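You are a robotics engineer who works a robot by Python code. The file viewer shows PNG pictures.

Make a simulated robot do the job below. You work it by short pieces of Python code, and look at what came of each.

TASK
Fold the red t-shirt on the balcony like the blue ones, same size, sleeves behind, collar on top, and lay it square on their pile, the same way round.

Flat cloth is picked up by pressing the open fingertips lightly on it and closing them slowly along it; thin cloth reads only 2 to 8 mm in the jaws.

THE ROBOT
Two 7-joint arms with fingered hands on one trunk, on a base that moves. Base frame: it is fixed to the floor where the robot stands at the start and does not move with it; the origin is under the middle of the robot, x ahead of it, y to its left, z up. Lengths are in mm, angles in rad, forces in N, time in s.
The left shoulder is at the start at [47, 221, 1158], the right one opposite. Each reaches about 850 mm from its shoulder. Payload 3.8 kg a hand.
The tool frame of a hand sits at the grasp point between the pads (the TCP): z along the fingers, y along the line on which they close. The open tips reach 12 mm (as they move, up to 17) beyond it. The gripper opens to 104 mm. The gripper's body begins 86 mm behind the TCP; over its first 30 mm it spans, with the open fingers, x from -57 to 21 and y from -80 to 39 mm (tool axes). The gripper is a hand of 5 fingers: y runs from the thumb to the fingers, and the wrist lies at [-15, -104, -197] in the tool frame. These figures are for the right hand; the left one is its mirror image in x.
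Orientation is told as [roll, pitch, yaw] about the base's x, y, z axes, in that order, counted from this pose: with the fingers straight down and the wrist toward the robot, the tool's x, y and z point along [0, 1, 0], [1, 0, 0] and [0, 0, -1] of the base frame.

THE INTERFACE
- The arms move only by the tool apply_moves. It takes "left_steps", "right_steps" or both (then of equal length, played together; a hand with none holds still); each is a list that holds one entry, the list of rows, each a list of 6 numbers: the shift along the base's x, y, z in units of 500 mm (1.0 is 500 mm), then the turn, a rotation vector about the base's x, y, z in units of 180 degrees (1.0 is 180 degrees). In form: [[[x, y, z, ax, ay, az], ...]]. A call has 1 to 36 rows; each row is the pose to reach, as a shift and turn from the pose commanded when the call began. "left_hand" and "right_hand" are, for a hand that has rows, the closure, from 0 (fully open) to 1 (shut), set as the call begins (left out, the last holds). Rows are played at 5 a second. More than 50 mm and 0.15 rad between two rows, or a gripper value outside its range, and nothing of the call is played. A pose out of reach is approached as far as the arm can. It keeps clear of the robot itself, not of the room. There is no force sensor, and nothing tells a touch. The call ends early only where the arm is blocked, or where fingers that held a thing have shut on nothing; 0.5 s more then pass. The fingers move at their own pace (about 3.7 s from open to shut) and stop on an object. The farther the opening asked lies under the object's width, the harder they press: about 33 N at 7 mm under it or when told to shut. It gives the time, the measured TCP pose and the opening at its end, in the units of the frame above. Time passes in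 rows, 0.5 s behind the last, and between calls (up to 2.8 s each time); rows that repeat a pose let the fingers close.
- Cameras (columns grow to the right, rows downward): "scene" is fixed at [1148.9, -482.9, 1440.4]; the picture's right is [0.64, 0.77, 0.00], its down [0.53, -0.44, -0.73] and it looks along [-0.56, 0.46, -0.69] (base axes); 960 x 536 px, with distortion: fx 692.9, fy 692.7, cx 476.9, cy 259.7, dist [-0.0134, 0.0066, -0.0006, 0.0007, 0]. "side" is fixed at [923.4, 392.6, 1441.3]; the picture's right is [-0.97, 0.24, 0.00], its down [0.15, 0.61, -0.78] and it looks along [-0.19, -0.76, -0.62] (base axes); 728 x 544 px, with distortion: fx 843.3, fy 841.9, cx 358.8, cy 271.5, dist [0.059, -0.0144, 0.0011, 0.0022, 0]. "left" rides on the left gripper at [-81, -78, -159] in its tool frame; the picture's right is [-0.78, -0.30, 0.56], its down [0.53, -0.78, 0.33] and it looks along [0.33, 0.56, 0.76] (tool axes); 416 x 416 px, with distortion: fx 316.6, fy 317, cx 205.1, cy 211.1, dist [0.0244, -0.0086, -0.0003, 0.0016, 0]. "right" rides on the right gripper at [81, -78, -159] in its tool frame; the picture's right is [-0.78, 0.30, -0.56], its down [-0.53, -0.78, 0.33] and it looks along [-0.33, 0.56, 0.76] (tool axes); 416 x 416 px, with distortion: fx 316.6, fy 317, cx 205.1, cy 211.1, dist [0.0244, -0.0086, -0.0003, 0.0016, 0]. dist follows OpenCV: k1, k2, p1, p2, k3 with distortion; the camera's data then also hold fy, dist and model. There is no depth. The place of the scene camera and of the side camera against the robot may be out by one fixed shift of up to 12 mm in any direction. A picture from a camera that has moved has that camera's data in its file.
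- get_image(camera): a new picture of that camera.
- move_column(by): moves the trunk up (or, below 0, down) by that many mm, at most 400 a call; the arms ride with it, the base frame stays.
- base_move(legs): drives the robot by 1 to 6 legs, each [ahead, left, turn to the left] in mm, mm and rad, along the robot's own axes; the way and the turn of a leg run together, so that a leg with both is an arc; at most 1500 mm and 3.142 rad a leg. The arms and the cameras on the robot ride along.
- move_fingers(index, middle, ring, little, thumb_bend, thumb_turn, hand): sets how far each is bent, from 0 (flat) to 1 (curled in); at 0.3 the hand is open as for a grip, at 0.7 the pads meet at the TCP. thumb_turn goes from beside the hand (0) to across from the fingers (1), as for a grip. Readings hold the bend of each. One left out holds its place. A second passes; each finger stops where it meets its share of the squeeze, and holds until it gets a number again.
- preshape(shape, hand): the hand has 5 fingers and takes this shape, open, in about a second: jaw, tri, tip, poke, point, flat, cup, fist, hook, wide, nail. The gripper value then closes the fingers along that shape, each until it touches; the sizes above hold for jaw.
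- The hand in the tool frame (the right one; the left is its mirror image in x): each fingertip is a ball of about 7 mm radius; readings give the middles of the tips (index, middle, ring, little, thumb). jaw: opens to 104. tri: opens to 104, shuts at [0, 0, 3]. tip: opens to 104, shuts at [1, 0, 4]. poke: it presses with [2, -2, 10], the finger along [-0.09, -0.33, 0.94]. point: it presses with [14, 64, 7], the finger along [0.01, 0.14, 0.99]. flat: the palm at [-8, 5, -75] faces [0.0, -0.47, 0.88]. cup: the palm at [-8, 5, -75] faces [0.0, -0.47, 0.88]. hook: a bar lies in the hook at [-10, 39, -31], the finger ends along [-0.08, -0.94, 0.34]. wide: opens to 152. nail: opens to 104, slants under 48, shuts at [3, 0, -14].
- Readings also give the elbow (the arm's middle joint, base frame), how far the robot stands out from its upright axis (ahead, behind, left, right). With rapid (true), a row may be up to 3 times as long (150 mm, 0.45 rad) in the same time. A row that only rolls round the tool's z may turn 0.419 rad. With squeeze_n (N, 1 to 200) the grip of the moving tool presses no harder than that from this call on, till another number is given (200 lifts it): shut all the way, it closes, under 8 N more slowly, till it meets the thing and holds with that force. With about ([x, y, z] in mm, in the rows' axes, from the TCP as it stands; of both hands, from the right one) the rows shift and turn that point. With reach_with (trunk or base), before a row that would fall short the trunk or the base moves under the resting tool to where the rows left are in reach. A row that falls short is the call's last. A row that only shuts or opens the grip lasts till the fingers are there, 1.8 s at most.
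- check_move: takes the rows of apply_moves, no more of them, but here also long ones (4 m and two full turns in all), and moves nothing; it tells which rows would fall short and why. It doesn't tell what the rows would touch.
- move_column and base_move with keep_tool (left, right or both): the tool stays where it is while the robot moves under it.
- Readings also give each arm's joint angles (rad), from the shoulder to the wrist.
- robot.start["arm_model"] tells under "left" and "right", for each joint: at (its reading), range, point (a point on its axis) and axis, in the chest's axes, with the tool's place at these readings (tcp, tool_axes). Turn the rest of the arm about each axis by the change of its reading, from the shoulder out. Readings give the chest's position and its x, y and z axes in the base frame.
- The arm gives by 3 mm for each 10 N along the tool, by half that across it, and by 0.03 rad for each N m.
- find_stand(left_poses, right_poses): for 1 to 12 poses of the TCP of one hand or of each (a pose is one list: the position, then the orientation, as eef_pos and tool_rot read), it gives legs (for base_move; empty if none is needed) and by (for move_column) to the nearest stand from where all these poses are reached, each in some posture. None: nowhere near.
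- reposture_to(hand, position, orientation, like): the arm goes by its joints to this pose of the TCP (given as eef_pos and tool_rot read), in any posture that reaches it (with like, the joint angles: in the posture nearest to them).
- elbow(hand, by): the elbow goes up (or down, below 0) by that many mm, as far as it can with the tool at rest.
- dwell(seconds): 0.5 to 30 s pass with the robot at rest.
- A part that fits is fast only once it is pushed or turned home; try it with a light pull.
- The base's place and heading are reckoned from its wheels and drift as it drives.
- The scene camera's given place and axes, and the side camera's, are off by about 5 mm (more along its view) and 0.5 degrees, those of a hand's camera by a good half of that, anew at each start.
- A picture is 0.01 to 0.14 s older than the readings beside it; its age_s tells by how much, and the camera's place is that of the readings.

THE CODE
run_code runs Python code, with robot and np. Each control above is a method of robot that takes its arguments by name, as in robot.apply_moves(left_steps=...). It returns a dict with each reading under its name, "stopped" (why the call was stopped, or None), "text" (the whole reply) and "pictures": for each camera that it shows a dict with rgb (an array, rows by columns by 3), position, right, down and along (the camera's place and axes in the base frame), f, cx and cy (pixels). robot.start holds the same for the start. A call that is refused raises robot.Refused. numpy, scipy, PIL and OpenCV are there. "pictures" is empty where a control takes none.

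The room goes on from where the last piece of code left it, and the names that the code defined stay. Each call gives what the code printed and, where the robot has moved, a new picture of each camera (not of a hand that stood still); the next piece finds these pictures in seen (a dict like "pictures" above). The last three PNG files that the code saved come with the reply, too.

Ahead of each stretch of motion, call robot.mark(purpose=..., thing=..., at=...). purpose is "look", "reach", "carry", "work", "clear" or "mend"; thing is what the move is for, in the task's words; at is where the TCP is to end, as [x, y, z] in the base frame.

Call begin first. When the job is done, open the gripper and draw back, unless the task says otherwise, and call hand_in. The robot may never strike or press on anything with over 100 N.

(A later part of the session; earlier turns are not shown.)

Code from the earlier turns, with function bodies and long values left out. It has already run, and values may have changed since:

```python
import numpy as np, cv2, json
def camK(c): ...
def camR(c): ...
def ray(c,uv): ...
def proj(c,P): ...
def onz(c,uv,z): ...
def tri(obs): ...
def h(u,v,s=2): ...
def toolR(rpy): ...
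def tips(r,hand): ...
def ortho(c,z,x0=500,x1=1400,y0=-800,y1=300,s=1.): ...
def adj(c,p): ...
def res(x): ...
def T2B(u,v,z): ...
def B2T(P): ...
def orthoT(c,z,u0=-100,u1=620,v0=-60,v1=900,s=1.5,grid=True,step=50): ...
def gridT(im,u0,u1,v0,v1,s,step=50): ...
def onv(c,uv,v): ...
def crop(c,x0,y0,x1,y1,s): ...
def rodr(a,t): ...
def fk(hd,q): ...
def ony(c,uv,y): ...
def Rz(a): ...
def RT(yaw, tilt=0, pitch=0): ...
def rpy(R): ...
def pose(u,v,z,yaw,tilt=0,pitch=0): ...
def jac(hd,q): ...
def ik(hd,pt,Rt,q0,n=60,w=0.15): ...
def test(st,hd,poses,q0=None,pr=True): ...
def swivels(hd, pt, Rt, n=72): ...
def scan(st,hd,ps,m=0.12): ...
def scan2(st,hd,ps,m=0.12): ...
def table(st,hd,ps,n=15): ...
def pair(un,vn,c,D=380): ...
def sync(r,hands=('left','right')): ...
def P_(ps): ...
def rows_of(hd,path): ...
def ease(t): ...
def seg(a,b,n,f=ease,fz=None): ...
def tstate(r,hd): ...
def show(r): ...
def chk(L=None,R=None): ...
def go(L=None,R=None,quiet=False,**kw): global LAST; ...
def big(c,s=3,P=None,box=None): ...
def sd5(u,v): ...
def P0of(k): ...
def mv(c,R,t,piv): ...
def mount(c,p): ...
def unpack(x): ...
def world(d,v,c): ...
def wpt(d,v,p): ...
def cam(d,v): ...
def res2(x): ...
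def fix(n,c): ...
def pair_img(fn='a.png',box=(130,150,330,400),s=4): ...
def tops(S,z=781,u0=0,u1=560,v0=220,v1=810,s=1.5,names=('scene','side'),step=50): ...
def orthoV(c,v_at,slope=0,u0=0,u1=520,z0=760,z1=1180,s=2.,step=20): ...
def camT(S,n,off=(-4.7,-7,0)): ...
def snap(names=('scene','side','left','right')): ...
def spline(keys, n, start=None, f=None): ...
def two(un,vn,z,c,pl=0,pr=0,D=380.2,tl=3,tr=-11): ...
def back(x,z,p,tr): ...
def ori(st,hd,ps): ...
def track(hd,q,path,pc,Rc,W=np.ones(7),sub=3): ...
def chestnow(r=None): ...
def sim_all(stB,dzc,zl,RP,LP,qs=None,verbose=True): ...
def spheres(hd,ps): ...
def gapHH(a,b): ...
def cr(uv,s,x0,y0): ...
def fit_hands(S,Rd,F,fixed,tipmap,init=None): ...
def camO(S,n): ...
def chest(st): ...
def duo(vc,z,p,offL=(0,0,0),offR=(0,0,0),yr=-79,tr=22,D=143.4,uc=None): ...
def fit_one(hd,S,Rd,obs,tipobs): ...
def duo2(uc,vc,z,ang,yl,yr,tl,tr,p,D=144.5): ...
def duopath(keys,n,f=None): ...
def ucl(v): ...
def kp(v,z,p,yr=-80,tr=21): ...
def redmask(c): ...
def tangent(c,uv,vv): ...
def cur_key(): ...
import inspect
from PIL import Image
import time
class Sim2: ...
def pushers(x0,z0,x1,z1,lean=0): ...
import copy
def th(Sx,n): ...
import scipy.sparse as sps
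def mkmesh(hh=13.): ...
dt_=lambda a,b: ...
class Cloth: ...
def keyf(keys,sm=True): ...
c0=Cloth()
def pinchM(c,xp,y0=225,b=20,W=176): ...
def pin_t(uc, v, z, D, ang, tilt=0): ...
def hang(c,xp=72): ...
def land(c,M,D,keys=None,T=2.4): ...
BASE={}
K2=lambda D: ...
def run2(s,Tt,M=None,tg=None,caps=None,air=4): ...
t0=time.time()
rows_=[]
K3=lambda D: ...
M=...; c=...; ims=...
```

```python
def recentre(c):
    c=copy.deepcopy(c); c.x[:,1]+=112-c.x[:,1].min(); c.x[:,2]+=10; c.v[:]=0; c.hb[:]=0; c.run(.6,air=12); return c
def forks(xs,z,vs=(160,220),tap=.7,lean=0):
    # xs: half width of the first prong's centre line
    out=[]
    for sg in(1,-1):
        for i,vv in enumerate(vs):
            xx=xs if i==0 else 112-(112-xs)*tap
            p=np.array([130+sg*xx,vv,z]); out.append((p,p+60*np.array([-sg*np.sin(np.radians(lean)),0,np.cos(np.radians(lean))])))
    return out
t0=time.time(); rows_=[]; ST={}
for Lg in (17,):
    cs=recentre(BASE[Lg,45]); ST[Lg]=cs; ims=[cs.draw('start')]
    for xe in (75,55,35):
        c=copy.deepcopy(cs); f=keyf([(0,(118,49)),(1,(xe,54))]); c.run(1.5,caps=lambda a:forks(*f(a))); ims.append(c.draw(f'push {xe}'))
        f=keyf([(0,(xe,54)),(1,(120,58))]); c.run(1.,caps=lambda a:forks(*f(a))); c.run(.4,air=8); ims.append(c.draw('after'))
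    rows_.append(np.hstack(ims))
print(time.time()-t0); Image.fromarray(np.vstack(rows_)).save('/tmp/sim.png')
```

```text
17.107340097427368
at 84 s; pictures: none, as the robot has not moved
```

View /tmp/sim.png

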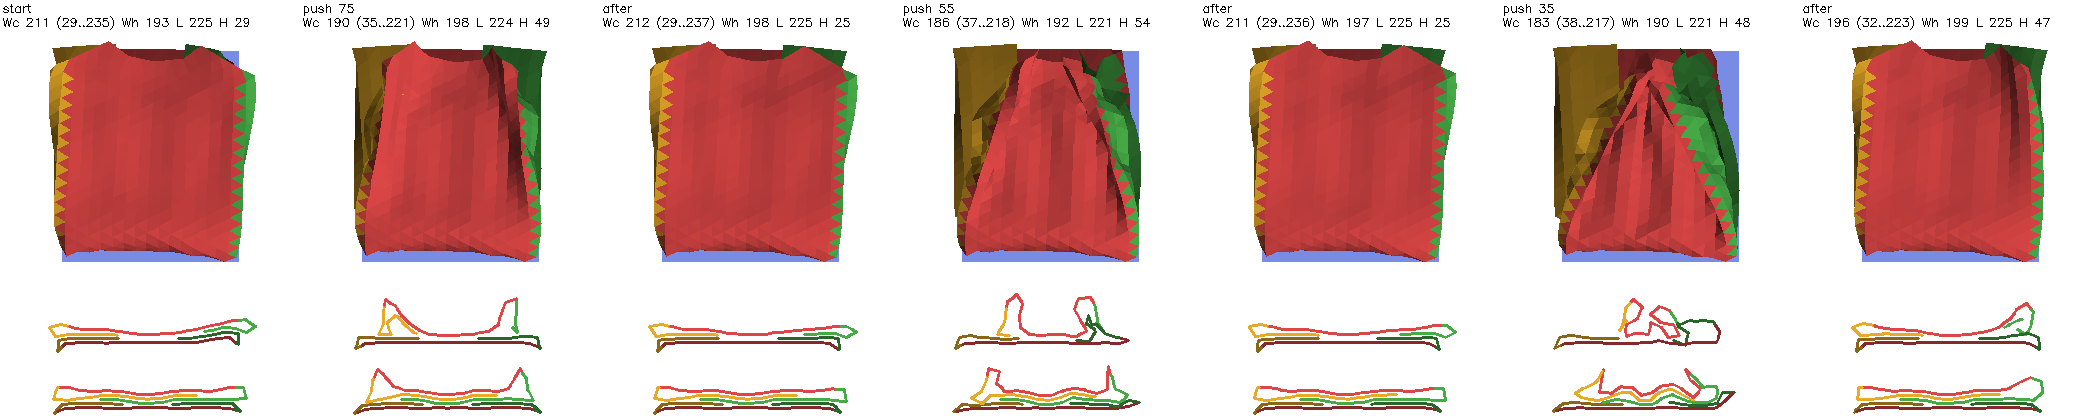

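```python
def layers(c,u,v):
    x=c.x; T=c.T; a=x[T[:,0],:2]; e1=x[T[:,1],:2]-a; e2=x[T[:,2],:2]-a; d=np.array([u,v])-a; det=e1[:,0]*e2[:,1]-e1[:,1]*e2[:,0]+1e-9
    b1=(d[:,0]*e2[:,1]-d[:,1]*e2[:,0])/det; b2=(e1[:,0]*d[:,1]-e1[:,1]*d[:,0])/det; k=np.nonzero((b1>=0)&(b2>=0)&(b1+b2<=1))[0]; b=np.c_[1-b1-b2,b1,b2][k]
    z=(x[T[k],2]*b).sum(1); o=np.argsort(-z); k,b=k[o],b[o]
    return sps.csr_matrix((b.ravel(),T[k].ravel(),np.arange(len(k)+1)*3),(len(k),c.n))
def grab(c,pts,nl=None):
    Ms=[layers(c,*p)[:nl] for p in pts]; M=sps.vstack(Ms).tocsr(); p0=M@c.x
    hid=np.concatenate([[i]*m.shape[0] for i,m in enumerate(Ms)]); off=np.concatenate([((m.shape[0]-1)/2-np.arange(m.shape[0]))*c.t for m in Ms])
    ctr=np.array([p0[hid==i].mean(0) for i in range(len(pts))])
    def tgt(C,ang):
        n=np.array([0,-np.sin(np.radians(ang)),np.cos(np.radians(ang))]); return np.asarray(C)[hid]+off[:,None]*n
    c.run(.3,M,lambda a:p0+(tgt(ctr,0)-p0)*a)
    return M,ctr,tgt
def play(c,M,tgt,keys,T):
    f=keyf(keys); c.run(T,M,lambda a:(lambda k:tgt([(130-k[3]/2,k[0],k[1]),(130+k[3]/2,k[0],k[1])],k[2]))(f(a)))
def rehang(cs,xp,Dh=None,tag=''):
    c=copy.deepcopy(cs); v0=c.x[:,1].max()-16; M,ctr,tgt=grab(c,[(130-xp,v0),(130+xp,v0)]); z0=ctr[:,2].mean(); D=2*xp; Dh=Dh or D
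    play(c,M,tgt,[(0,(v0,z0,0,D)),(.4,(v0-35,150,50,D)),(.75,(200,235,80,Dh)),(1,(140,275,90,Dh))],2.); play(c,M,tgt,[(0,(140,275,90,Dh)),(1,(140,275,90,Dh))],.6)
    im=c.draw(f'{tag} xp{xp} D{Dh} hang','front')
    play(c,M,tgt,[(0,(140,275,90,Dh)),(.2,(142,246,88,Dh)),(.45,(205,222,75,Dh)),(.72,(280,150,50,Dh)),(1,(v0,58,20,D))],2.2); c.run(.7,air=8)
    return c,[im,c.draw('landed')]
t0=time.time(); ims=[]
for xp,Dh in ((72,None),(40,None),(28,None),(72,90)):
    c,i2=rehang(ST[17],xp,Dh); ims+=i2
print(time.time()-t0); Image.fromarray(np.vstack([np.hstack(ims[:4]),np.hstack(ims[4:])])).save('/tmp/sim2.png')
```

```text
32.216042280197144
at 84 s; pictures: sim2.png
```

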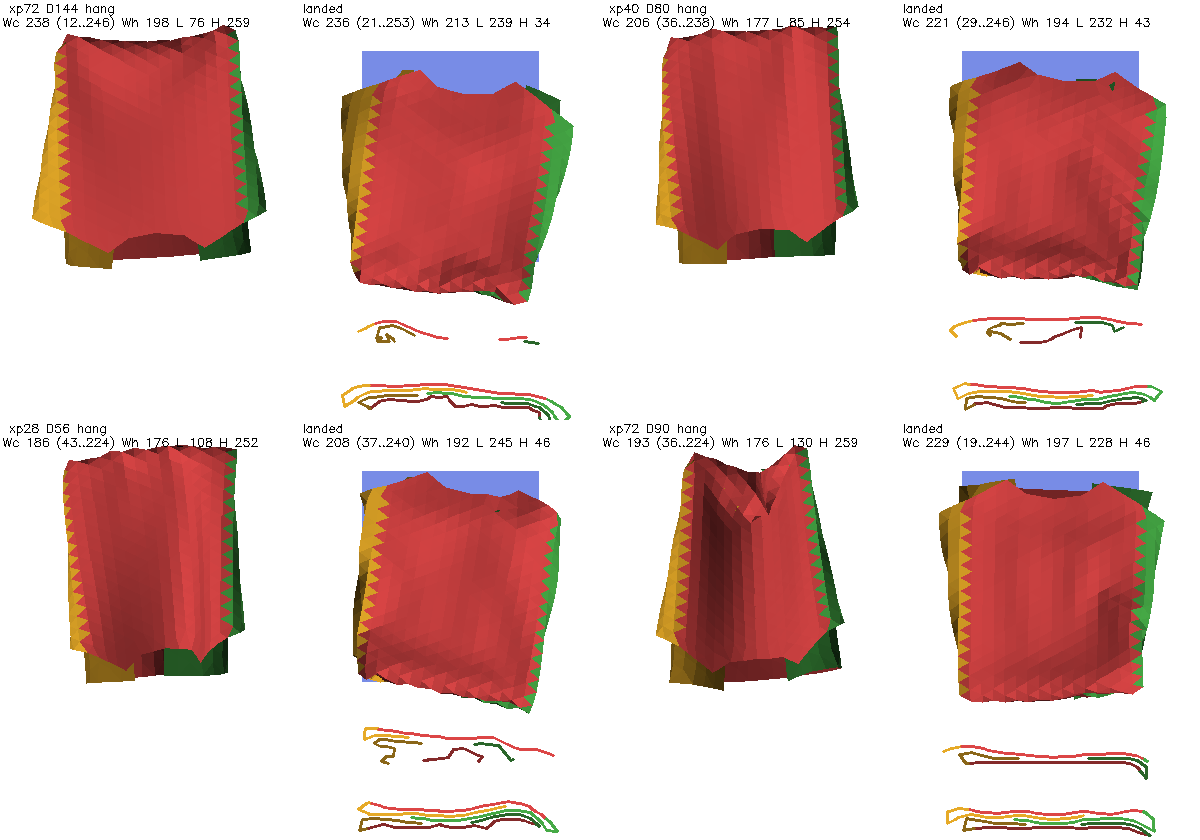

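```python
cs=ST[17]
for p in [(85,135),(175,135),(70,140),(190,140),(45,160),(215,160),(130,145),(130,160)]:
    print(p,np.round(layers(cs,*p)@cs.X).tolist())
def collarlift(cs,xp,vp,nl,Dh,hz,ang,tag=''):
    c=copy.deepcopy(cs); M,ctr,tgt=grab(c,[(130-xp,vp),(130+xp,vp)],nl); z0=ctr[:,2].mean(); D=2*xp; Rr=330-vp
    arc=lambda q,d:(330-Rr*np.cos(np.radians(q)),z0+(Rr-3)*np.sin(np.radians(q)),-q,d)
    k=[(0,arc(0,D)),(.33,arc(ang/3,D)),(.66,arc(2*ang/3,D)),(1,arc(ang,D))]
    play(c,M,tgt,k,1.6); top=np.array(arc(ang,Dh))+(0,hz,0,0); play(c,M,tgt,[(0,arc(ang,D)),(1,top)],.8)
    im=c.draw(f'{tag} xp{xp} nl{nl} D{Dh} a{ang}','front')
    play(c,M,tgt,[(0,top)]+[(.2+.8*i/3,arc(ang*(1-i/3),Dh)) for i in range(4)],1.8); c.run(.7,air=8)
    return c,[im,c.draw('landed')]
t0=time.time(); ims=[]
for args in [(50,138,None,100,40,90),(88,160,2,120,0,80),(88,160,2,110,0,30),(50,138,1,100,0,45)]:
    c,i2=collarlift(cs,*args); ims+=i2
print(time.time()-t0); Image.fromarray(np.vstack([np.hstack(ims[:4]),np.hstack(ims[4:])])).save('/tmp/sim3.png')
```

```text
(85, 135) [[-50.0, 425.0], [-153.0, 21.0], [-43.0, 17.0]]
(175, 135) [[41.0, 430.0], [152.0, 19.0], [47.0, 14.0]]
(70, 140) [[-65.0, 419.0], [-138.0, 25.0], [-58.0, 22.0]]
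(190, 140) [[57.0, 426.0], [136.0, 21.0], [64.0, 17.0]]
(45, 160) [[-89.0, 398.0], [-127.0, 394.0], [-112.0, 43.0], [-83.0, 42.0]]
(215, 160) [[83.0, 407.0], [129.0, 403.0], [108.0, 40.0], [89.0, 40.0]]
(130, 145) [[-4.0, 418.0], [2.0, 26.0]]
(130, 160) [[-4.0, 403.0], [2.0, 41.0]]
29.491586446762085
at 84 s; pictures: sim3.png
```

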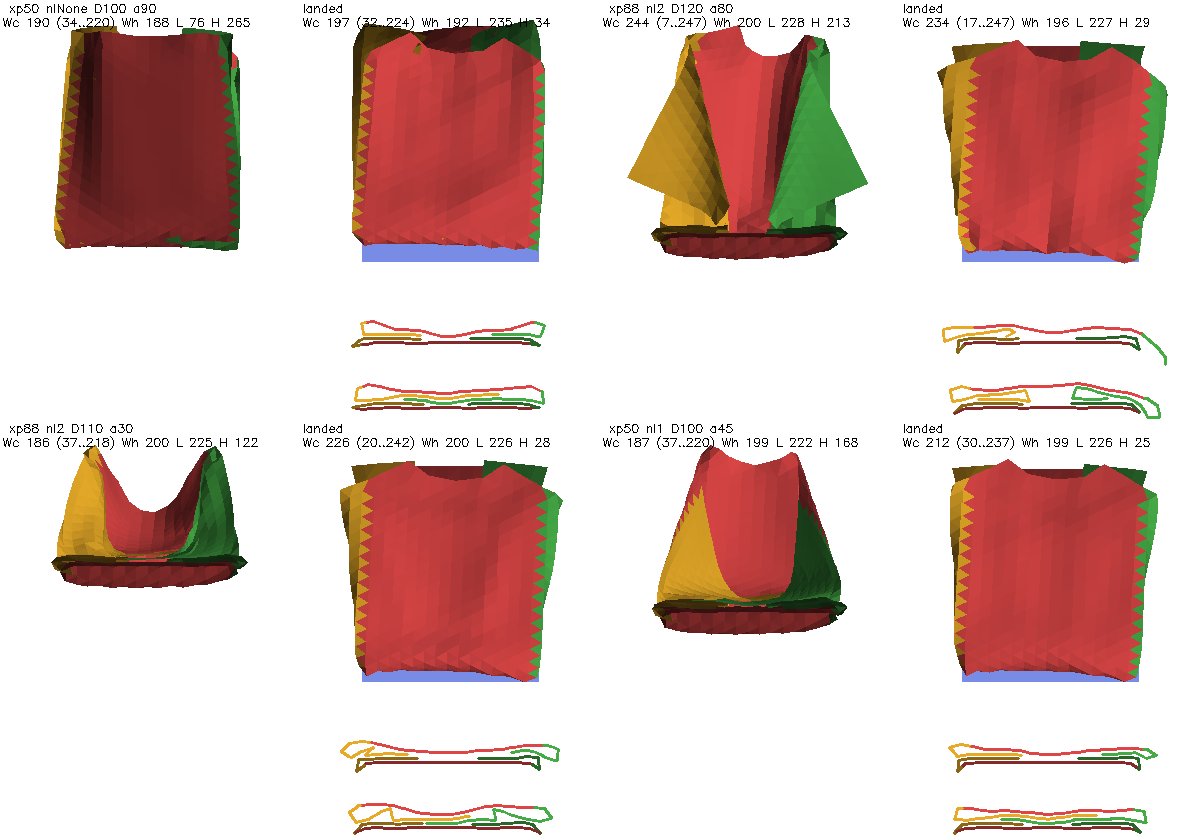

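```python
def gather(cs,xp,vp,nl,De,lift=5):
    c=copy.deepcopy(cs); M,ctr,tgt=grab(c,[(130-xp,vp),(130+xp,vp)],nl); z0=ctr[:,2].mean()
    play(c,M,tgt,[(0,(vp,z0,0,2*xp)),(1,(vp,z0+lift,0,De))],1.2); im=c.draw(f'gather xp{xp} v{vp} nl{nl} D{De}'); c.run(1.,air=6); return c,[im,c.draw('after')]
for p in [(85,190),(175,190),(95,215),(165,215)]: print(p,np.round(layers(cs,*p)@cs.X).tolist())
t0=time.time(); ims=[]
for args in [(45,190,2,20),(45,190,None,20)]:
    c,i2=gather(cs,*args); ims+=i2
for args in [(33,140,None,66,40,90),(50,138,None,66,40,90)]:
    c,i2=collarlift(cs,*args); ims+=i2
print(time.time()-t0); Image.fromarray(np.vstack([np.hstack(ims[:4]),np.hstack(ims[4:])])).save('/tmp/sim4.png')
```

```text
(85, 190) [[-47.0, 370.0], [-161.0, 358.0], [-150.0, 76.0], [-43.0, 72.0]]
(175, 190) [[43.0, 375.0], [-250.0, 343.0], [162.0, 365.0], [145.0, 74.0], [47.0, 70.0]]
(95, 215) [[-36.0, 346.0], [-167.0, 331.0], [235.0, 324.0], [-158.0, 101.0], [-32.0, 97.0]]
(165, 215) [[34.0, 349.0], [-236.0, 320.0], [166.0, 338.0], [153.0, 100.0], [38.0, 96.0]]
21.697286367416382
at 84 s; pictures: sim4.png
```

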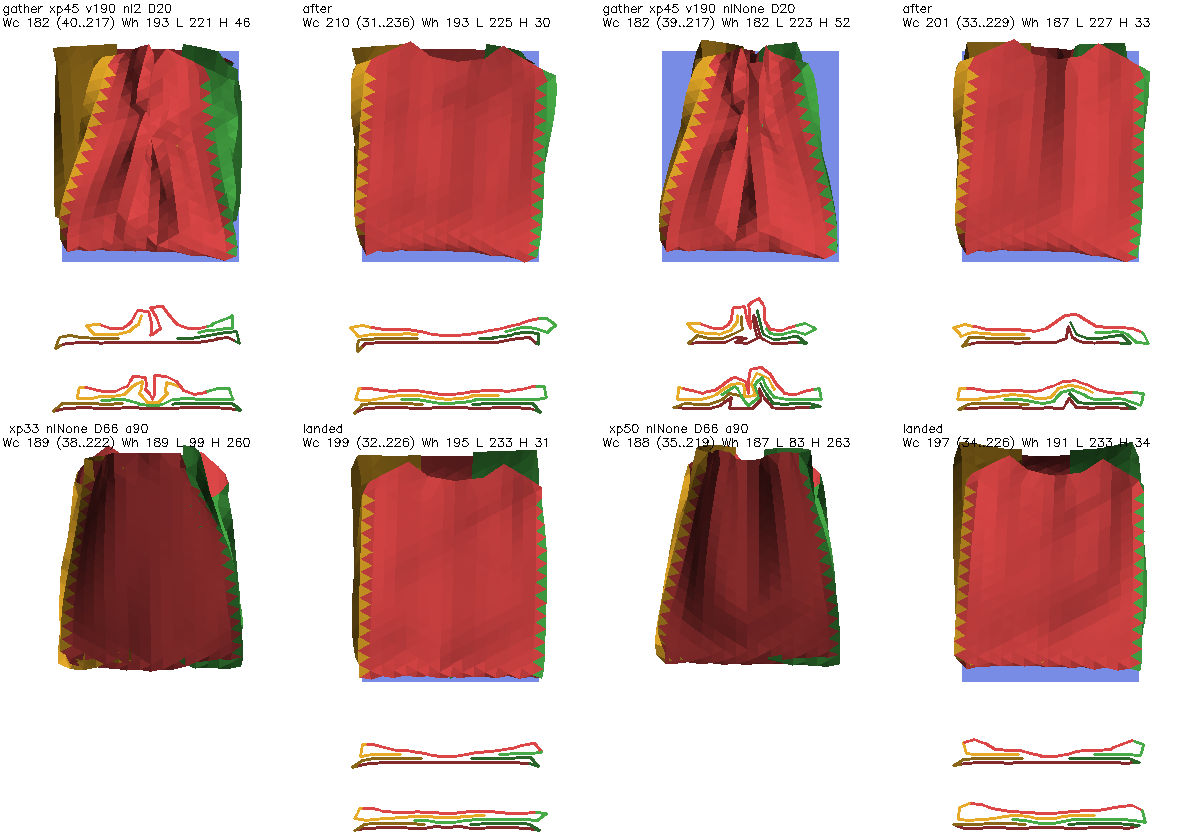

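```python
def strip2(s,W=176):
    X=s.X; x=np.zeros((s.n,3)); x[:,1]=450-X[:,1]+110; t=s.t
    for sg,zf in((-1,1.5*t),(1,.5*t)):
        a=W/2-t/2-7; P=[(0,2.5*t),(40,2.5*t),(a,2.5*t)]+[(a+7*np.sin(q),1.5*t+t*np.cos(q)) for q in np.linspace(.3,np.pi,10)]+[(a-5,.5*t),(a-25,zf),(-200,zf)]
        P=np.array(P); d=np.r_[0,np.cumsum(np.linalg.norm(np.diff(P,axis=0),axis=1))]; m=X[:,0]*sg>=0
        x[m,0]=130+sg*np.interp(abs(X[m,0]),d,P[:,0]); x[m,2]=np.interp(abs(X[m,0]),d,P[:,1])
    s.x=x
def pin_t(uc,v,z,D,ang,t=6.):
    n=np.array([0,-np.cos(np.radians(ang)),np.sin(np.radians(ang))])
    return np.array([np.array([uc+sg*D/2,v,z])+n*o*t for sg in(1,-1) for o in(1.5,.5,-.5,-1.5)])
def pinchM(c,xp,y0=228,b=22,W=176):
    xf=W+2-xp; return c.mat(np.array([p for sg in(1,-1) for p in[(sg*xp,y0+b),(sg*xf,y0+b-5),(sg*xf,y0-b+5),(sg*xp,y0-b)]],float))
t0=time.time(); ims=[]; S7={}
for Lg,xp in ((15,50),(15,72)):
    cs=Cloth(Lg=Lg,t=6.5); cs.dt=5e-4; strip2(cs); cs.run(.5,air=15); c=copy.deepcopy(cs); M=hang(c,xp); ims+=[c.draw(f'Lg{Lg} xp{xp} hang','front')]
    land(c,M,2*xp,[(0,(140,262,0,2*xp)),(.1,(135,262,0,2*xp)),(.25,(145,246,3,2*xp)),(.45,(205,215,10,2*xp)),(.72,(275,145,25,2*xp)),(1,(310,60,50,2*xp)),(1.08,(318,60,50,2*xp))]); ims.append(c.draw('landed')); S7[Lg,xp]=c; print(np.abs(c.v).mean(),cs.rep())
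print(time.time()-t0); Image.fromarray(np.hstack(ims)).save('/tmp/sim5.png')
```

```text
2.352826903217433 Wc 180 (43..217) Wh 180 L 455 H 22
3.1781116518158887 Wc 180 (43..217) Wh 180 L 455 H 22
18.448307275772095
at 84 s; pictures: sim5.png
```

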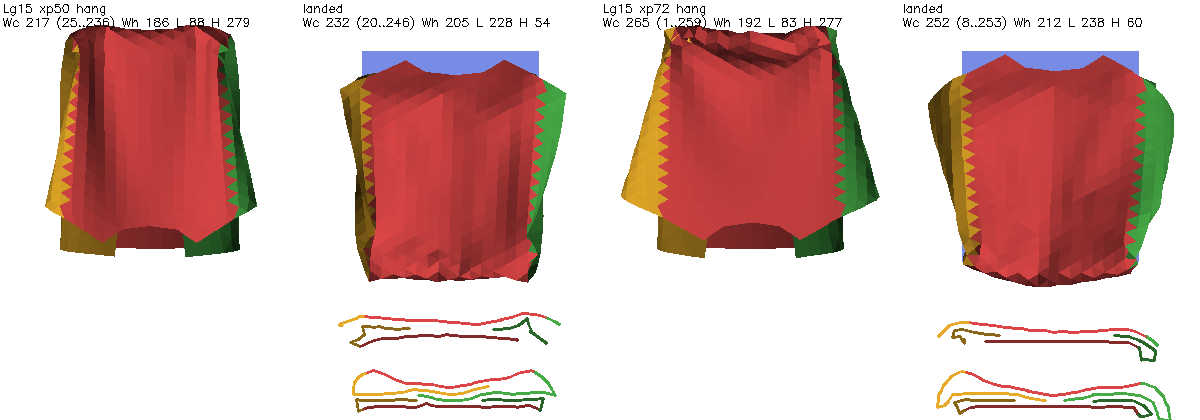

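```python
def collarlift2(cs,xp,vp,hz,ang,Dh=None,shake=0,nl=None):
    c=copy.deepcopy(cs); uc=c.x[:,0].mean(); c.x[:,0]+=130-uc; M,ctr,tgt=grab(c,[(130-xp,vp),(130+xp,vp)],nl); z0=ctr[:,2].mean(); D=2*xp; Dh=Dh or D; vf=c.x[:,1].max()-8; Rr=vf-vp
    arc=lambda q,d:(vf-Rr*np.cos(np.radians(q)),z0+(Rr-3)*np.sin(np.radians(q))+hz*(q/ang)**2,-q,d)
    play(c,M,tgt,[(i/4,arc(ang*i/4,D+(Dh-D)*i/4)) for i in range(5)],1.8); top=np.array(arc(ang,Dh))
    if shake: play(c,M,tgt,[(i,top+(0,shake*(i%2),0,0)) for i in range(7)],1.4)
    else: play(c,M,tgt,[(0,top),(1,top)],.3)
    im=c.draw(f'xp{xp} hz{hz} a{ang} sh{shake} D{Dh}','front')
    play(c,M,tgt,[(i/4,arc(ang*(1-i/4),Dh+(D-Dh)*i/4)) for i in range(5)],1.8); c.run(.6,air=8)
    return c,[im,c.draw('landed')]
t0=time.time(); ims=[]; ST['t']=recentre(S7[15,50])
for k,args in [(17,(50,145,0,60)),(17,(50,145,0,90)),(17,(10,150,30,90)),('t',(50,145,35,90)),('t',(10,150,30,90)),(17,(62,140,35,90))]:
    c,i2=collarlift2(ST[k],*args); ims+=i2
print(time.time()-t0); Image.fromarray(np.vstack([np.hstack(ims[:6]),np.hstack(ims[6:])])).save('/tmp/sim6.png')
```

```text
41.645219802856445
at 84 s; pictures: sim6.png
```

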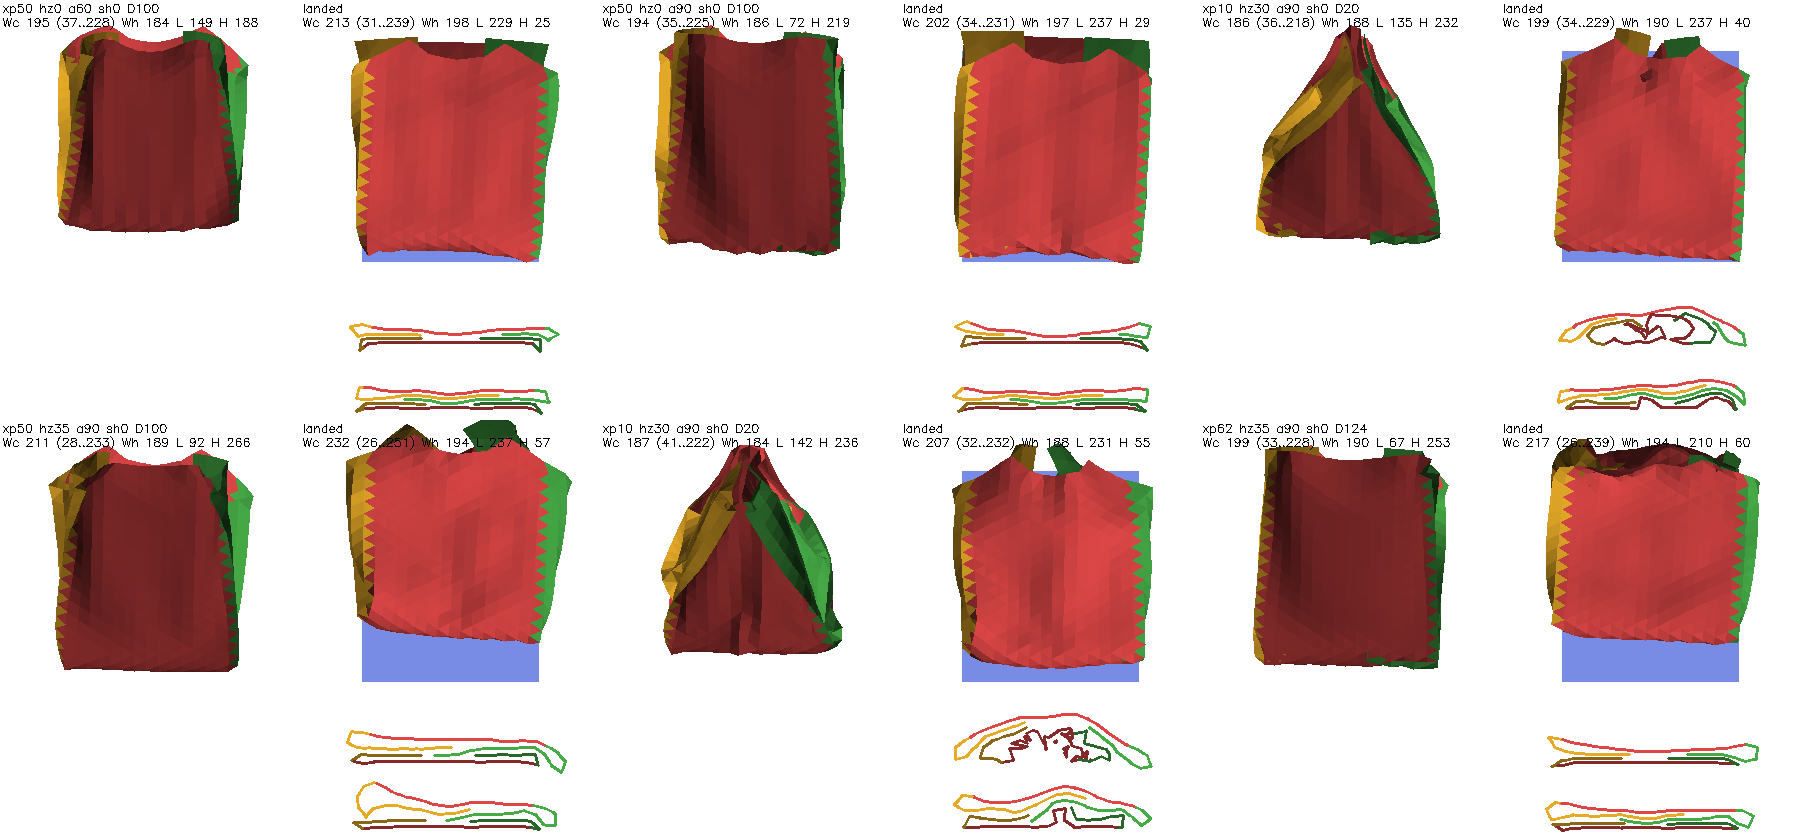

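```python
def cl3(cs,xp,vp,hz,ang,Dh=None,De=None,shake=0,Tl=1.8,dv=8):
    c=copy.deepcopy(cs); uc=c.x[:,0].mean(); c.x[:,0]+=130-uc; M,ctr,tgt=grab(c,[(130-xp,vp),(130+xp,vp)]); z0=ctr[:,2].mean(); D=2*xp; Dh=Dh or D; De=De or D; vf=c.x[:,1].max()+dv; Rr=vf-vp
    arc=lambda q,d:(vf-Rr*np.cos(np.radians(q)),z0+(Rr-15)*np.sin(np.radians(q))+hz*min(1,q/90)**2,-q,d)
    play(c,M,tgt,[(i/4,arc(ang*i/4,D+(Dh-D)*i/4)) for i in range(5)],1.6); top=np.array(arc(ang,Dh))
    if shake:
        for i in range(3): play(c,M,tgt,[(0,top),(1,top+(0,shake,0,0))],.2); play(c,M,tgt,[(0,top+(0,shake,0,0)),(1,top)],.2)
    else: play(c,M,tgt,[(0,top),(1,top)],.3)
    w=c.rep()
    play(c,M,tgt,[(i/4,arc(ang*(1-i/4),Dh+(De-Dh)*(i/4)**3)) for i in range(5)],Tl); c.run(.6,air=8)
    print((xp,vp,hz,ang,Dh,De,shake,Tl),'hang',w,'| end',c.rep())
    return c,c.draw(f'xp{xp} hz{hz} a{ang} sh{shake} D{Dh}/{De} T{Tl}')
t0=time.time(); rows_=[]
for k in (17,'t'):
    ims=[]
    for kw in [dict(xp=40,hz=25,ang=90,shake=40),dict(xp=45,hz=5,ang=140),dict(xp=45,hz=20,ang=90,Dh=45),dict(xp=30,hz=20,ang=100,Tl=.9)]:
        ims.append(cl3(ST[k],vp=145,**kw)[1])
    rows_.append(np.hstack(ims))
print(time.time()-t0); Image.fromarray(np.vstack(rows_)).save('/tmp/sim7.png')
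```

```text
(40, 145, 25, 90, 80, 80, 40, 1.8) hang Wc 189 (36..221) Wh 186 L 84 H 244 | end Wc 201 (35..232) Wh 192 L 228 H 49
(45, 145, 5, 140, 90, 90, 0, 1.8) hang Wc 194 (34..223) Wh 194 L 102 H 163 | end Wc 203 (32..230) Wh 204 L 245 H 29
(45, 145, 20, 90, 45, 90, 0, 1.8) hang Wc 180 (38..213) Wh 184 L 102 H 239 | end Wc 211 (32..239) Wh 194 L 232 H 52
(30, 145, 20, 100, 60, 60, 0, 0.9) hang Wc 189 (36..220) Wh 188 L 100 H 233 | end Wc 201 (33..230) Wh 193 L 234 H 32
(40, 145, 25, 90, 80, 80, 40, 1.8) hang Wc 205 (30..228) Wh 189 L 96 H 253 | end Wc 231 (23..247) Wh 205 L 234 H 51
(45, 145, 5, 140, 90, 90, 0, 1.8) hang Wc 212 (27..233) Wh 192 L 87 H 171 | end Wc 230 (22..245) Wh 198 L 225 H 61
(45, 145, 20, 90, 45, 90, 0, 1.8) hang Wc 178 (42..213) Wh 184 L 106 H 252 | end Wc 237 (20..250) Wh 201 L 234 H 54
(30, 145, 20, 100, 60, 60, 0, 0.9) hang Wc 189 (37..220) Wh 187 L 117 H 238 | end Wc 230 (26..249) Wh 207 L 236 H 48
51.49529695510864
at 84 s; pictures: sim7.png
```

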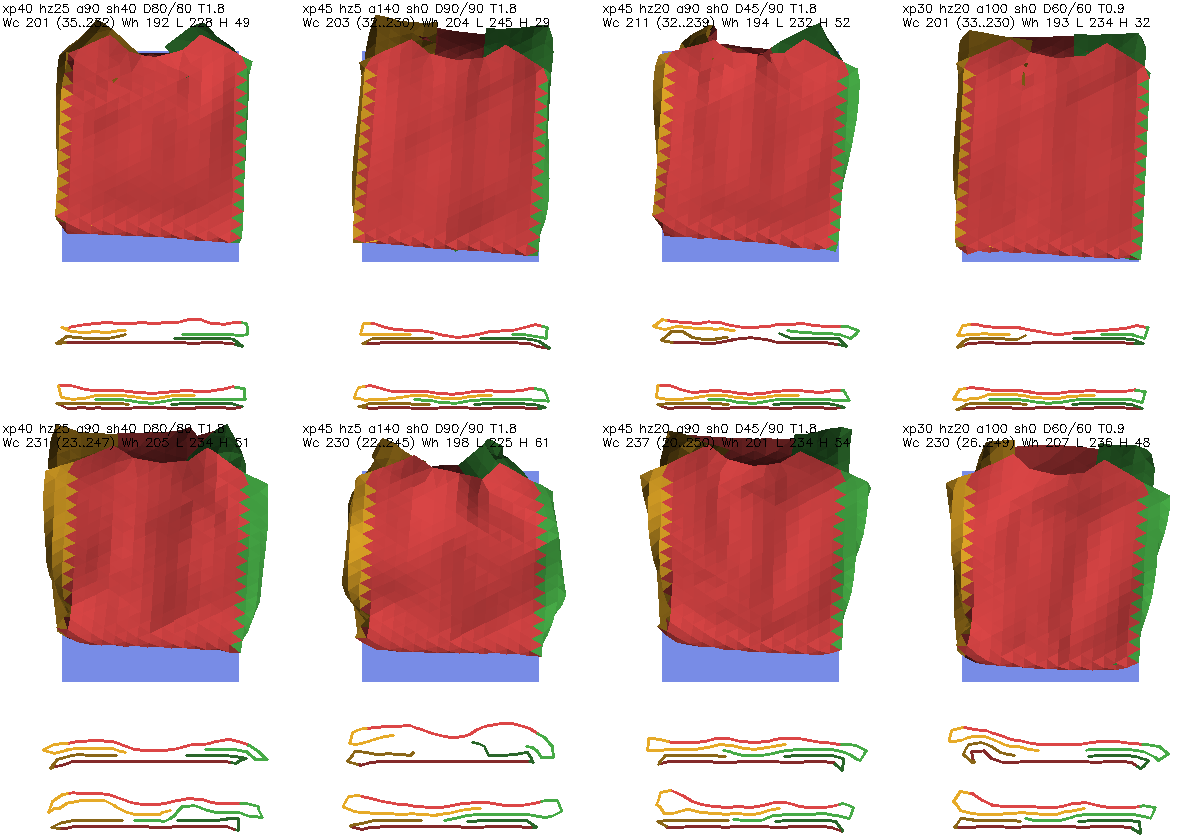

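```python
def blade(xs,z,lean,vs=(152,170,188,206),dv=0,L=70,sides=(1,-1)):
    out=[]
    for sg in sides:
        for vv in vs:
            xx=118-(118-xs)*(338-vv)/(338-vs[0]); p=np.array([132+sg*xx,vv+dv,z]); out.append((p,p+L*np.array([-sg*np.sin(np.radians(lean)),0,np.cos(np.radians(lean))])))
    return out
def gesture(cs,keys,T,txt,mu=None,**kw):
    c=copy.deepcopy(cs)
    if mu: c.mu=mu; c.mub=mu*.8; c.muf=max(1.2,mu*1.3)
    f=keyf(keys); c.run(T,caps=lambda a:blade(*f(a),**kw)); im=c.draw(txt); k=np.array(keys[-1][1],float)
    c.run(.8,caps=lambda a:blade(*(k+(10*a,70*a*a,-k[2]*a)),**kw)); c.run(.5,air=6); print(txt,c.rep()); return c,[im,c.draw('after')]
t0=time.time(); ims=[]
for keys,txt,mu in [([(0,(118,47,0)),(1,(65,52,0))],'v65',1.1),
                    ([(0,(118,44,40)),(1,(70,51,40))],'l40',None),
                    ([(0,(118,46,0)),(.6,(75,51,10)),(1,(72,53,68))],'roll',None),
                    ([(0,(118,38,0)),(1,(70,42,0))],'low both',None),
                    ([(0,(118,38,0)),(1,(55,42,0))],'low both deep',1.1),
                    ([(0,(118,44,-45)),(1,(60,50,-45))],'scoop',None)]:
    ims+=gesture(ST[17],keys,1.5,txt,mu)[1]
print(time.time()-t0); Image.fromarray(np.vstack([np.hstack(ims[:6]),np.hstack(ims[6:])])).save('/tmp/sim8.png')
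```

```text
v65 Wc 211 (29..236) Wh 195 L 225 H 25
l40 Wc 211 (31..237) Wh 197 L 225 H 25
roll Wc 211 (31..237) Wh 196 L 225 H 25
low both Wc 212 (30..238) Wh 196 L 225 H 25
low both deep Wc 207 (35..238) Wh 195 L 226 H 35
scoop Wc 211 (30..237) Wh 195 L 226 H 24
34.485390186309814
at 84 s; pictures: sim8.png
```

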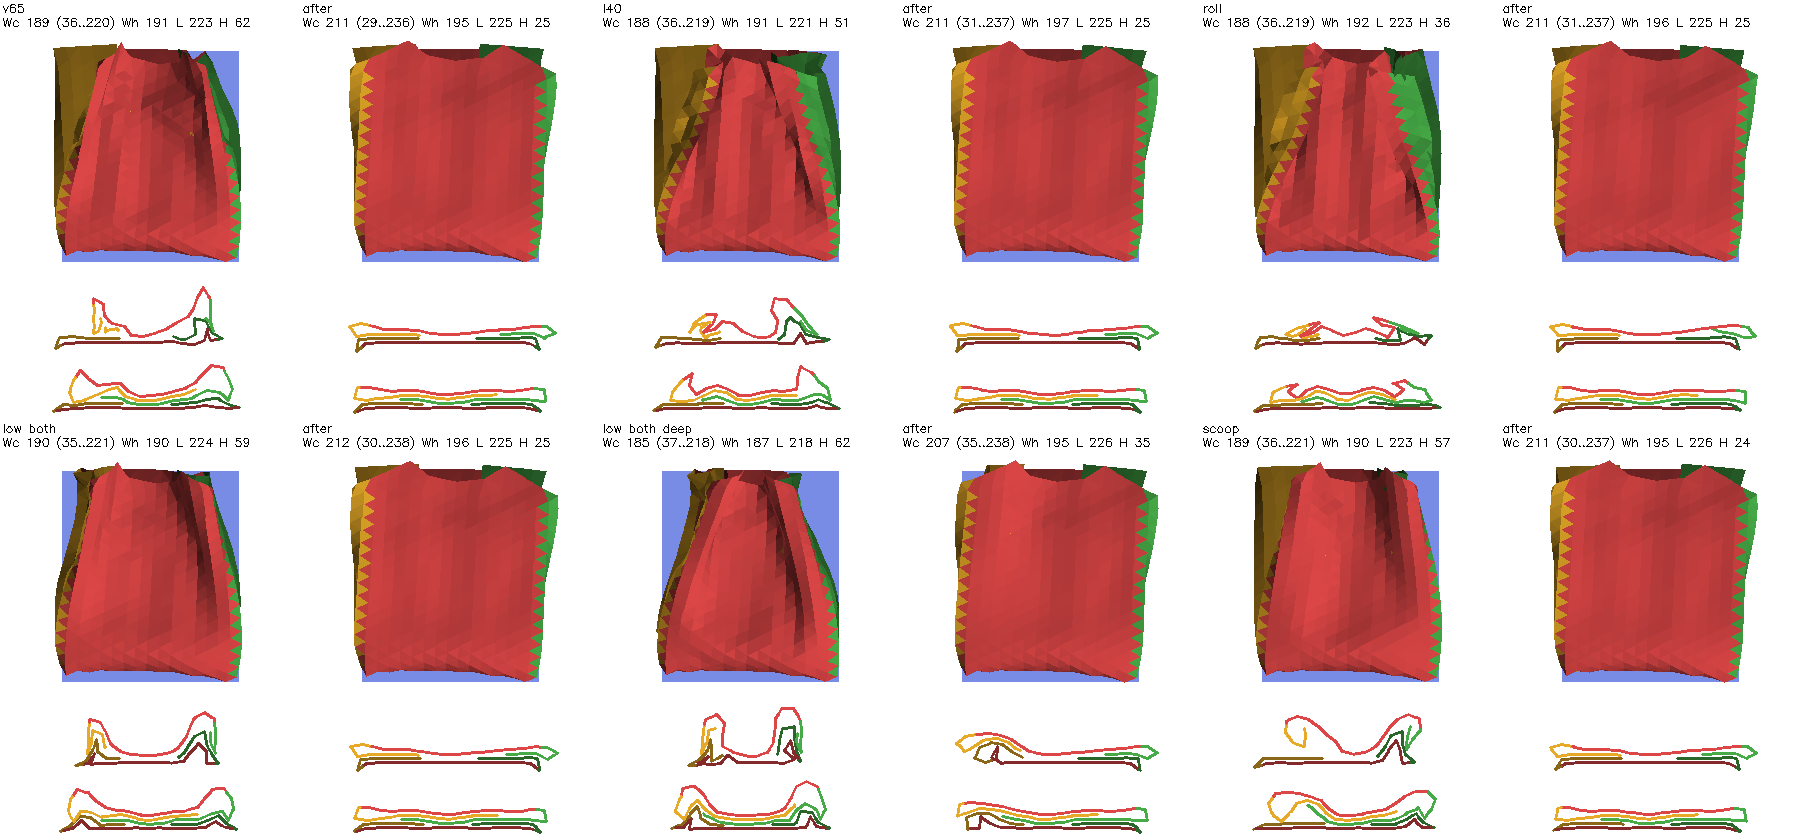

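```python
def untangle(c):
    c=copy.deepcopy(c); c.x[:,0]+=130-c.x[:,0].mean(); return recentre(c)
def rehang2(cs,xp,nl=None,dv=20,Dh=None,outer=False):
    c=copy.deepcopy(cs); pts=[]
    for sg in(-1,1):
        m=abs(c.x[:,0]-130-sg*xp)<10; pts.append((130+sg*xp,c.x[m,1].max()-dv))
    v0=np.mean([p[1] for p in pts]); M,ctr,tgt=grab(c,pts,nl); z0=ctr[:,2].mean(); D=2*xp; Dh=Dh or D
    play(c,M,tgt,[(0,(v0,z0,0,D)),(.4,(v0-30,150,50,D)),(.75,(215,230,80,Dh)),(1,(150,262,90,Dh))],1.8); play(c,M,tgt,[(0,(150,262,90,Dh)),(1,(150,262,90,Dh))],.5)
    im=c.draw(f'xp{xp} D{Dh} n{M.shape[0]} hang','front'); w=c.rep()
    play(c,M,tgt,[(0,(150,262,90,Dh)),(.2,(152,240,88,Dh)),(.45,(210,215,75,Dh)),(.72,(278,145,50,Dh)),(1,(312,56,15,D))],2.); c.run(.6,air=8); print(xp,w,'|',c.rep())
    return c,[im,c.draw('landed')]
t0=time.time(); cs=Cloth(Lg=17,t=3.6); cs.dt=5e-4; cs.strip(); cs.run(.5,air=15)
def pin_t(uc,v,z,D,ang,t=3.6):
    n=np.array([0,-np.cos(np.radians(ang)),np.sin(np.radians(ang))])
    return np.array([np.array([uc+sg*D/2,v,z])+n*o*t for sg in(1,-1) for o in(1.5,.5,-.5,-1.5)])
def pinchM(c,xp,y0=222,b=20,W=176):
    xf=W+4-xp; return c.mat(np.array([p for sg in(1,-1) for p in[(sg*xp,y0+b),(sg*xf,y0+b-3),(sg*xf,y0-b+3),(sg*xp,y0-b)]],float))
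c=copy.deepcopy(cs); xp=66; M=hang(c,xp); ims=[c.draw('first hang','front')]
land(c,M,2*xp,[(0,(140,262,0,2*xp)),(.1,(135,255,0,2*xp)),(.25,(145,240,3,2*xp)),(.45,(205,212,10,2*xp)),(.72,(275,145,30,2*xp)),(1,(305,56,70,2*xp)),(1.08,(312,56,70,2*xp))]); ST['c']=untangle(c); ims.append(ST['c'].draw('first landing'))
for xp in (35,20,9): ims+=rehang2(ST['c'],xp)[1]
print(time.time()-t0); Image.fromarray(np.vstack([np.hstack(ims[:4]),np.hstack(ims[4:])])).save('/tmp/sim9.png')
```

```text
35 Wc 205 (24..226) Wh 181 L 124 H 249 | Wc 224 (21..242) Wh 182 L 240 H 49
20 Wc 178 (54..229) Wh 115 L 191 H 249 | Wc 226 (22..245) Wh 136 L 246 H 55
9 Wc 173 (51..220) Wh 130 L 180 H 248 | Wc 195 (53..245) Wh 124 L 243 H 57
32.83012580871582
at 84 s; pictures: sim9.png
```

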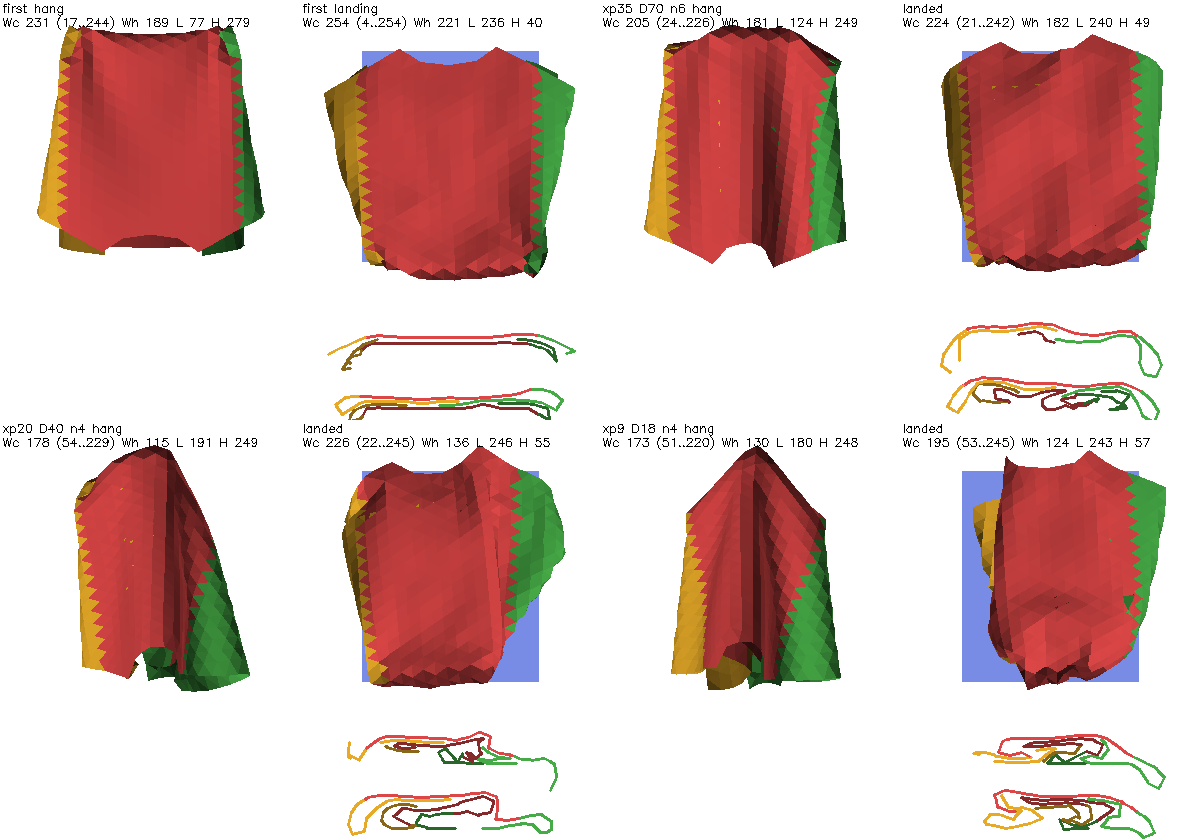

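```python
def gather2(cs,xp,vp,De,mu=None,nl=None,lift=0):
    c=copy.deepcopy(cs)
    if mu: c.mu=mu; c.mub=mu*.85
    M,ctr,tgt=grab(c,[(132-xp,vp),(132+xp,vp)],nl); z0=ctr[:,2].mean()
    play(c,M,tgt,[(0,(vp,z0,0,2*xp)),(1,(vp,z0+lift,0,De))],1.); play(c,M,tgt,[(0,(vp,z0+lift,0,De)),(1,(vp,z0,0,De))],.3); w=c.rep(); c.run(1.3,air=6); print((xp,vp,De,mu,nl,lift),c.rep()); return c.draw(f'xp{xp} v{vp} D{De} mu{mu} nl{nl}')
t0=time.time(); ims=[]
for a in [(35,175,30),(35,175,30,1.1),(45,190,20,1.1),(60,200,70,1.1),(60,230,70,1.1),(60,230,70),(70,240,90,1.1,2),(70,240,60,1.1,2),(45,215,20,1.1,3),(30,160,15,1.1)]:
    ims.append(gather2(ST[17],*a))
print(time.time()-t0); Image.fromarray(np.vstack([np.hstack(ims[:5]),np.hstack(ims[5:])])).save('/tmp/sim10.png')
```

```text
(35, 175, 30, None, None, 0) Wc 196 (35..226) Wh 186 L 226 H 39
(35, 175, 30, 1.1, None, 0) Wc 197 (35..228) Wh 187 L 226 H 33
(45, 190, 20, 1.1, None, 0) Wc 204 (28..228) Wh 188 L 226 H 30
(60, 200, 70, 1.1, None, 0) Wc 211 (30..237) Wh 190 L 227 H 24
(60, 230, 70, 1.1, None, 0) Wc 210 (27..232) Wh 191 L 225 H 30
(60, 230, 70, None, None, 0) Wc 211 (27..233) Wh 191 L 226 H 24
(70, 240, 90, 1.1, 2, 0) Wc 212 (29..237) Wh 199 L 224 H 25
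(70, 240, 60, 1.1, 2, 0) Wc 212 (29..237) Wh 198 L 223 H 27
(45, 215, 20, 1.1, 3, 0) Wc 188 (36..220) Wh 194 L 222 H 37
(30, 160, 15, 1.1, None, 0) Wc 206 (30..232) Wh 189 L 226 H 27
45.45816659927368
at 84 s; pictures: sim10.png
```

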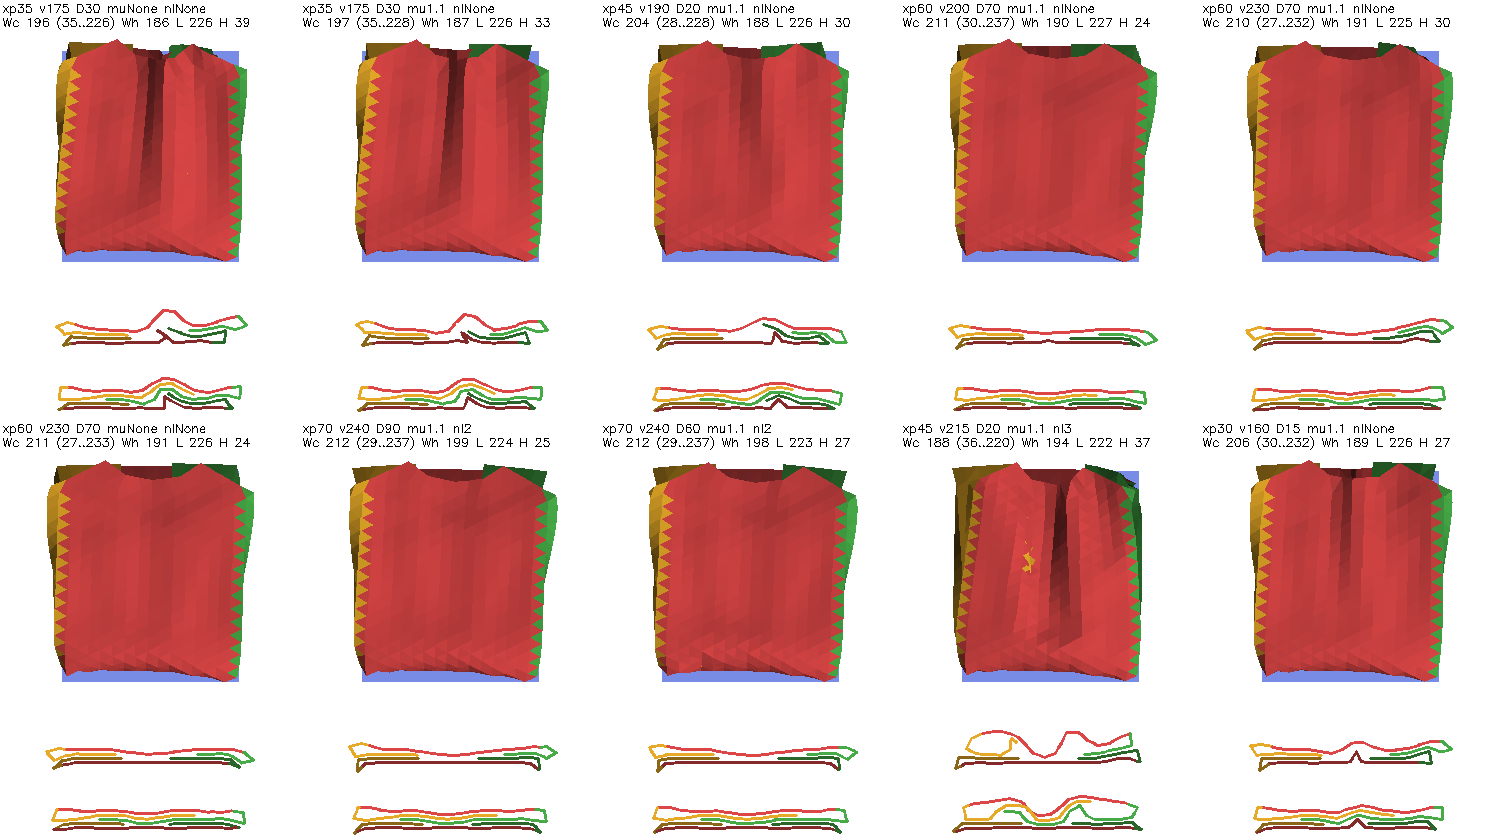

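```python
src=inspect.getsource(run2).replace("F[:,2]-=s.a","F[:,2]-=s.a; F[:,0]+=s.a*getattr(s,'gx',0)").replace('def run2','def run3')
exec(src); Cloth.run=run3
for gx in (0,.2,.4,.55):
    c=copy.deepcopy(ST[17]); c.mub=1.0; c.run(.3); x0=c.x.copy(); c.gx=gx; c.run(.5); x1=c.x.copy(); c.run(1.); 
    top=(abs(c.X[:,0])<60)&(c.X[:,1]>300); fl=(c.X[:,0]>150)&(c.X[:,1]>280); fn=(c.X[:,0]<-150)&(c.X[:,1]>280); hem=(abs(c.X[:,0])<60)&(c.X[:,1]<150)
    print(gx,[np.round([(x1-x0)[m,0].mean(),(c.x-x1)[m,0].mean()],1).tolist() for m in(top,fn,fl,hem)],np.abs(c.v).mean(),np.abs(c.v).max())
```

```text
0 [[0.0, -0.0], [-0.0, 0.0], [-0.0, 0.0], [0.0, -0.0]] 1.2222821519876461 17.530506682286585
0.2 [[0.5, -0.0], [0.4, -0.0], [0.3, -0.0], [0.1, -0.0]] 0.00028934765315990265 0.0015091192860887575
0.4 [[1.7, 0.0], [1.2, 0.0], [1.0, 0.0], [0.2, 0.0]] 0.2871246132278817 12.65730995101841
0.55 [[3.1, 0.0], [2.3, 0.0], [2.0, 0.0], [0.3, 0.0]] 1.4122860751203894 56.58579475685507
at 84 s; pictures: none, as the robot has not moved
```

```python
def tent(cs,ang,xe,sides,vs=(200,218),z=54,du=0,xg=0,mu=None,lean=-65):
    c=copy.deepcopy(cs)
    if mu: c.mu=mu; c.mub=mu*.85
    vp=140; M=layers(c,130+xg,vp)[:1]; p0=(M@c.x)[0]; Rr=330-vp
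    arc=lambda q,d=0:np.array([[p0[0]+d,330-Rr*np.cos(np.radians(q)),p0[2]+(Rr-6)*np.sin(np.radians(q))]])
    c.run(1.,M,lambda a:arc(ang*ease(a)))
    def cp(xx,zz):
        return [(np.array([132+sg*xx,vv,zz]),np.array([132+sg*xx,vv,zz])+70*np.array([-sg*np.sin(np.radians(lean)),0,np.cos(np.radians(lean))])) for sg in sides for vv in vs]
    i0=c.draw('lifted','front')
    c.run(1.2,M,lambda a:arc(ang),caps=lambda a:cp(115+(xe-115)*ease(a),z+4*(1-a))); i1=c.draw(f'a{ang} xe{xe} {sides}','front')
    c.run(.7,M,lambda a:arc(ang),caps=lambda a:cp(xe+(135-xe)*ease(a),z+6*a))
    c.run(1.2,M,lambda a:arc(ang*(1-ease(a)),du*a)); c.run(.6,air=6); print((ang,xe,sides,vs,z,du,xg),c.rep()); return [i1,c.draw('after')]
t0=time.time(); ims=[]
for a in [dict(ang=40,xe=10,sides=(-1,1)),dict(ang=40,xe=-20,sides=(-1,)),dict(ang=55,xe=-20,sides=(-1,),vs=(225,243)),dict(ang=30,xe=20,sides=(-1,1),vs=(225,243)),dict(ang=40,xe=-20,sides=(1,)),dict(ang=55,xe=10,sides=(-1,1),vs=(225,243))]:
    ims+=tent(ST[17],**a)
print(time.time()-t0); Image.fromarray(np.vstack([np.hstack(ims[:6]),np.hstack(ims[6:])])).save('/tmp/sim11.png')
```

```text
(40, 10, (-1, 1), (200, 218), 54, 0, 0) Wc 220 (20..235) Wh 198 L 226 H 24
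(40, -20, (-1,), (200, 218), 54, 0, 0) Wc 227 (15..237) Wh 197 L 224 H 28
(55, -20, (-1,), (225, 243), 54, 0, 0) Wc 220 (21..236) Wh 199 L 224 H 44
(30, 20, (-1, 1), (225, 243), 54, 0, 0) Wc 206 (37..238) Wh 196 L 227 H 30
(40, -20, (1,), (200, 218), 54, 0, 0) Wc 196 (29..221) Wh 195 L 225 H 42
(55, 10, (-1, 1), (225, 243), 54, 0, 0) Wc 206 (37..238) Wh 193 L 229 H 25
45.78244471549988
at 84 s; pictures: sim11.png
```

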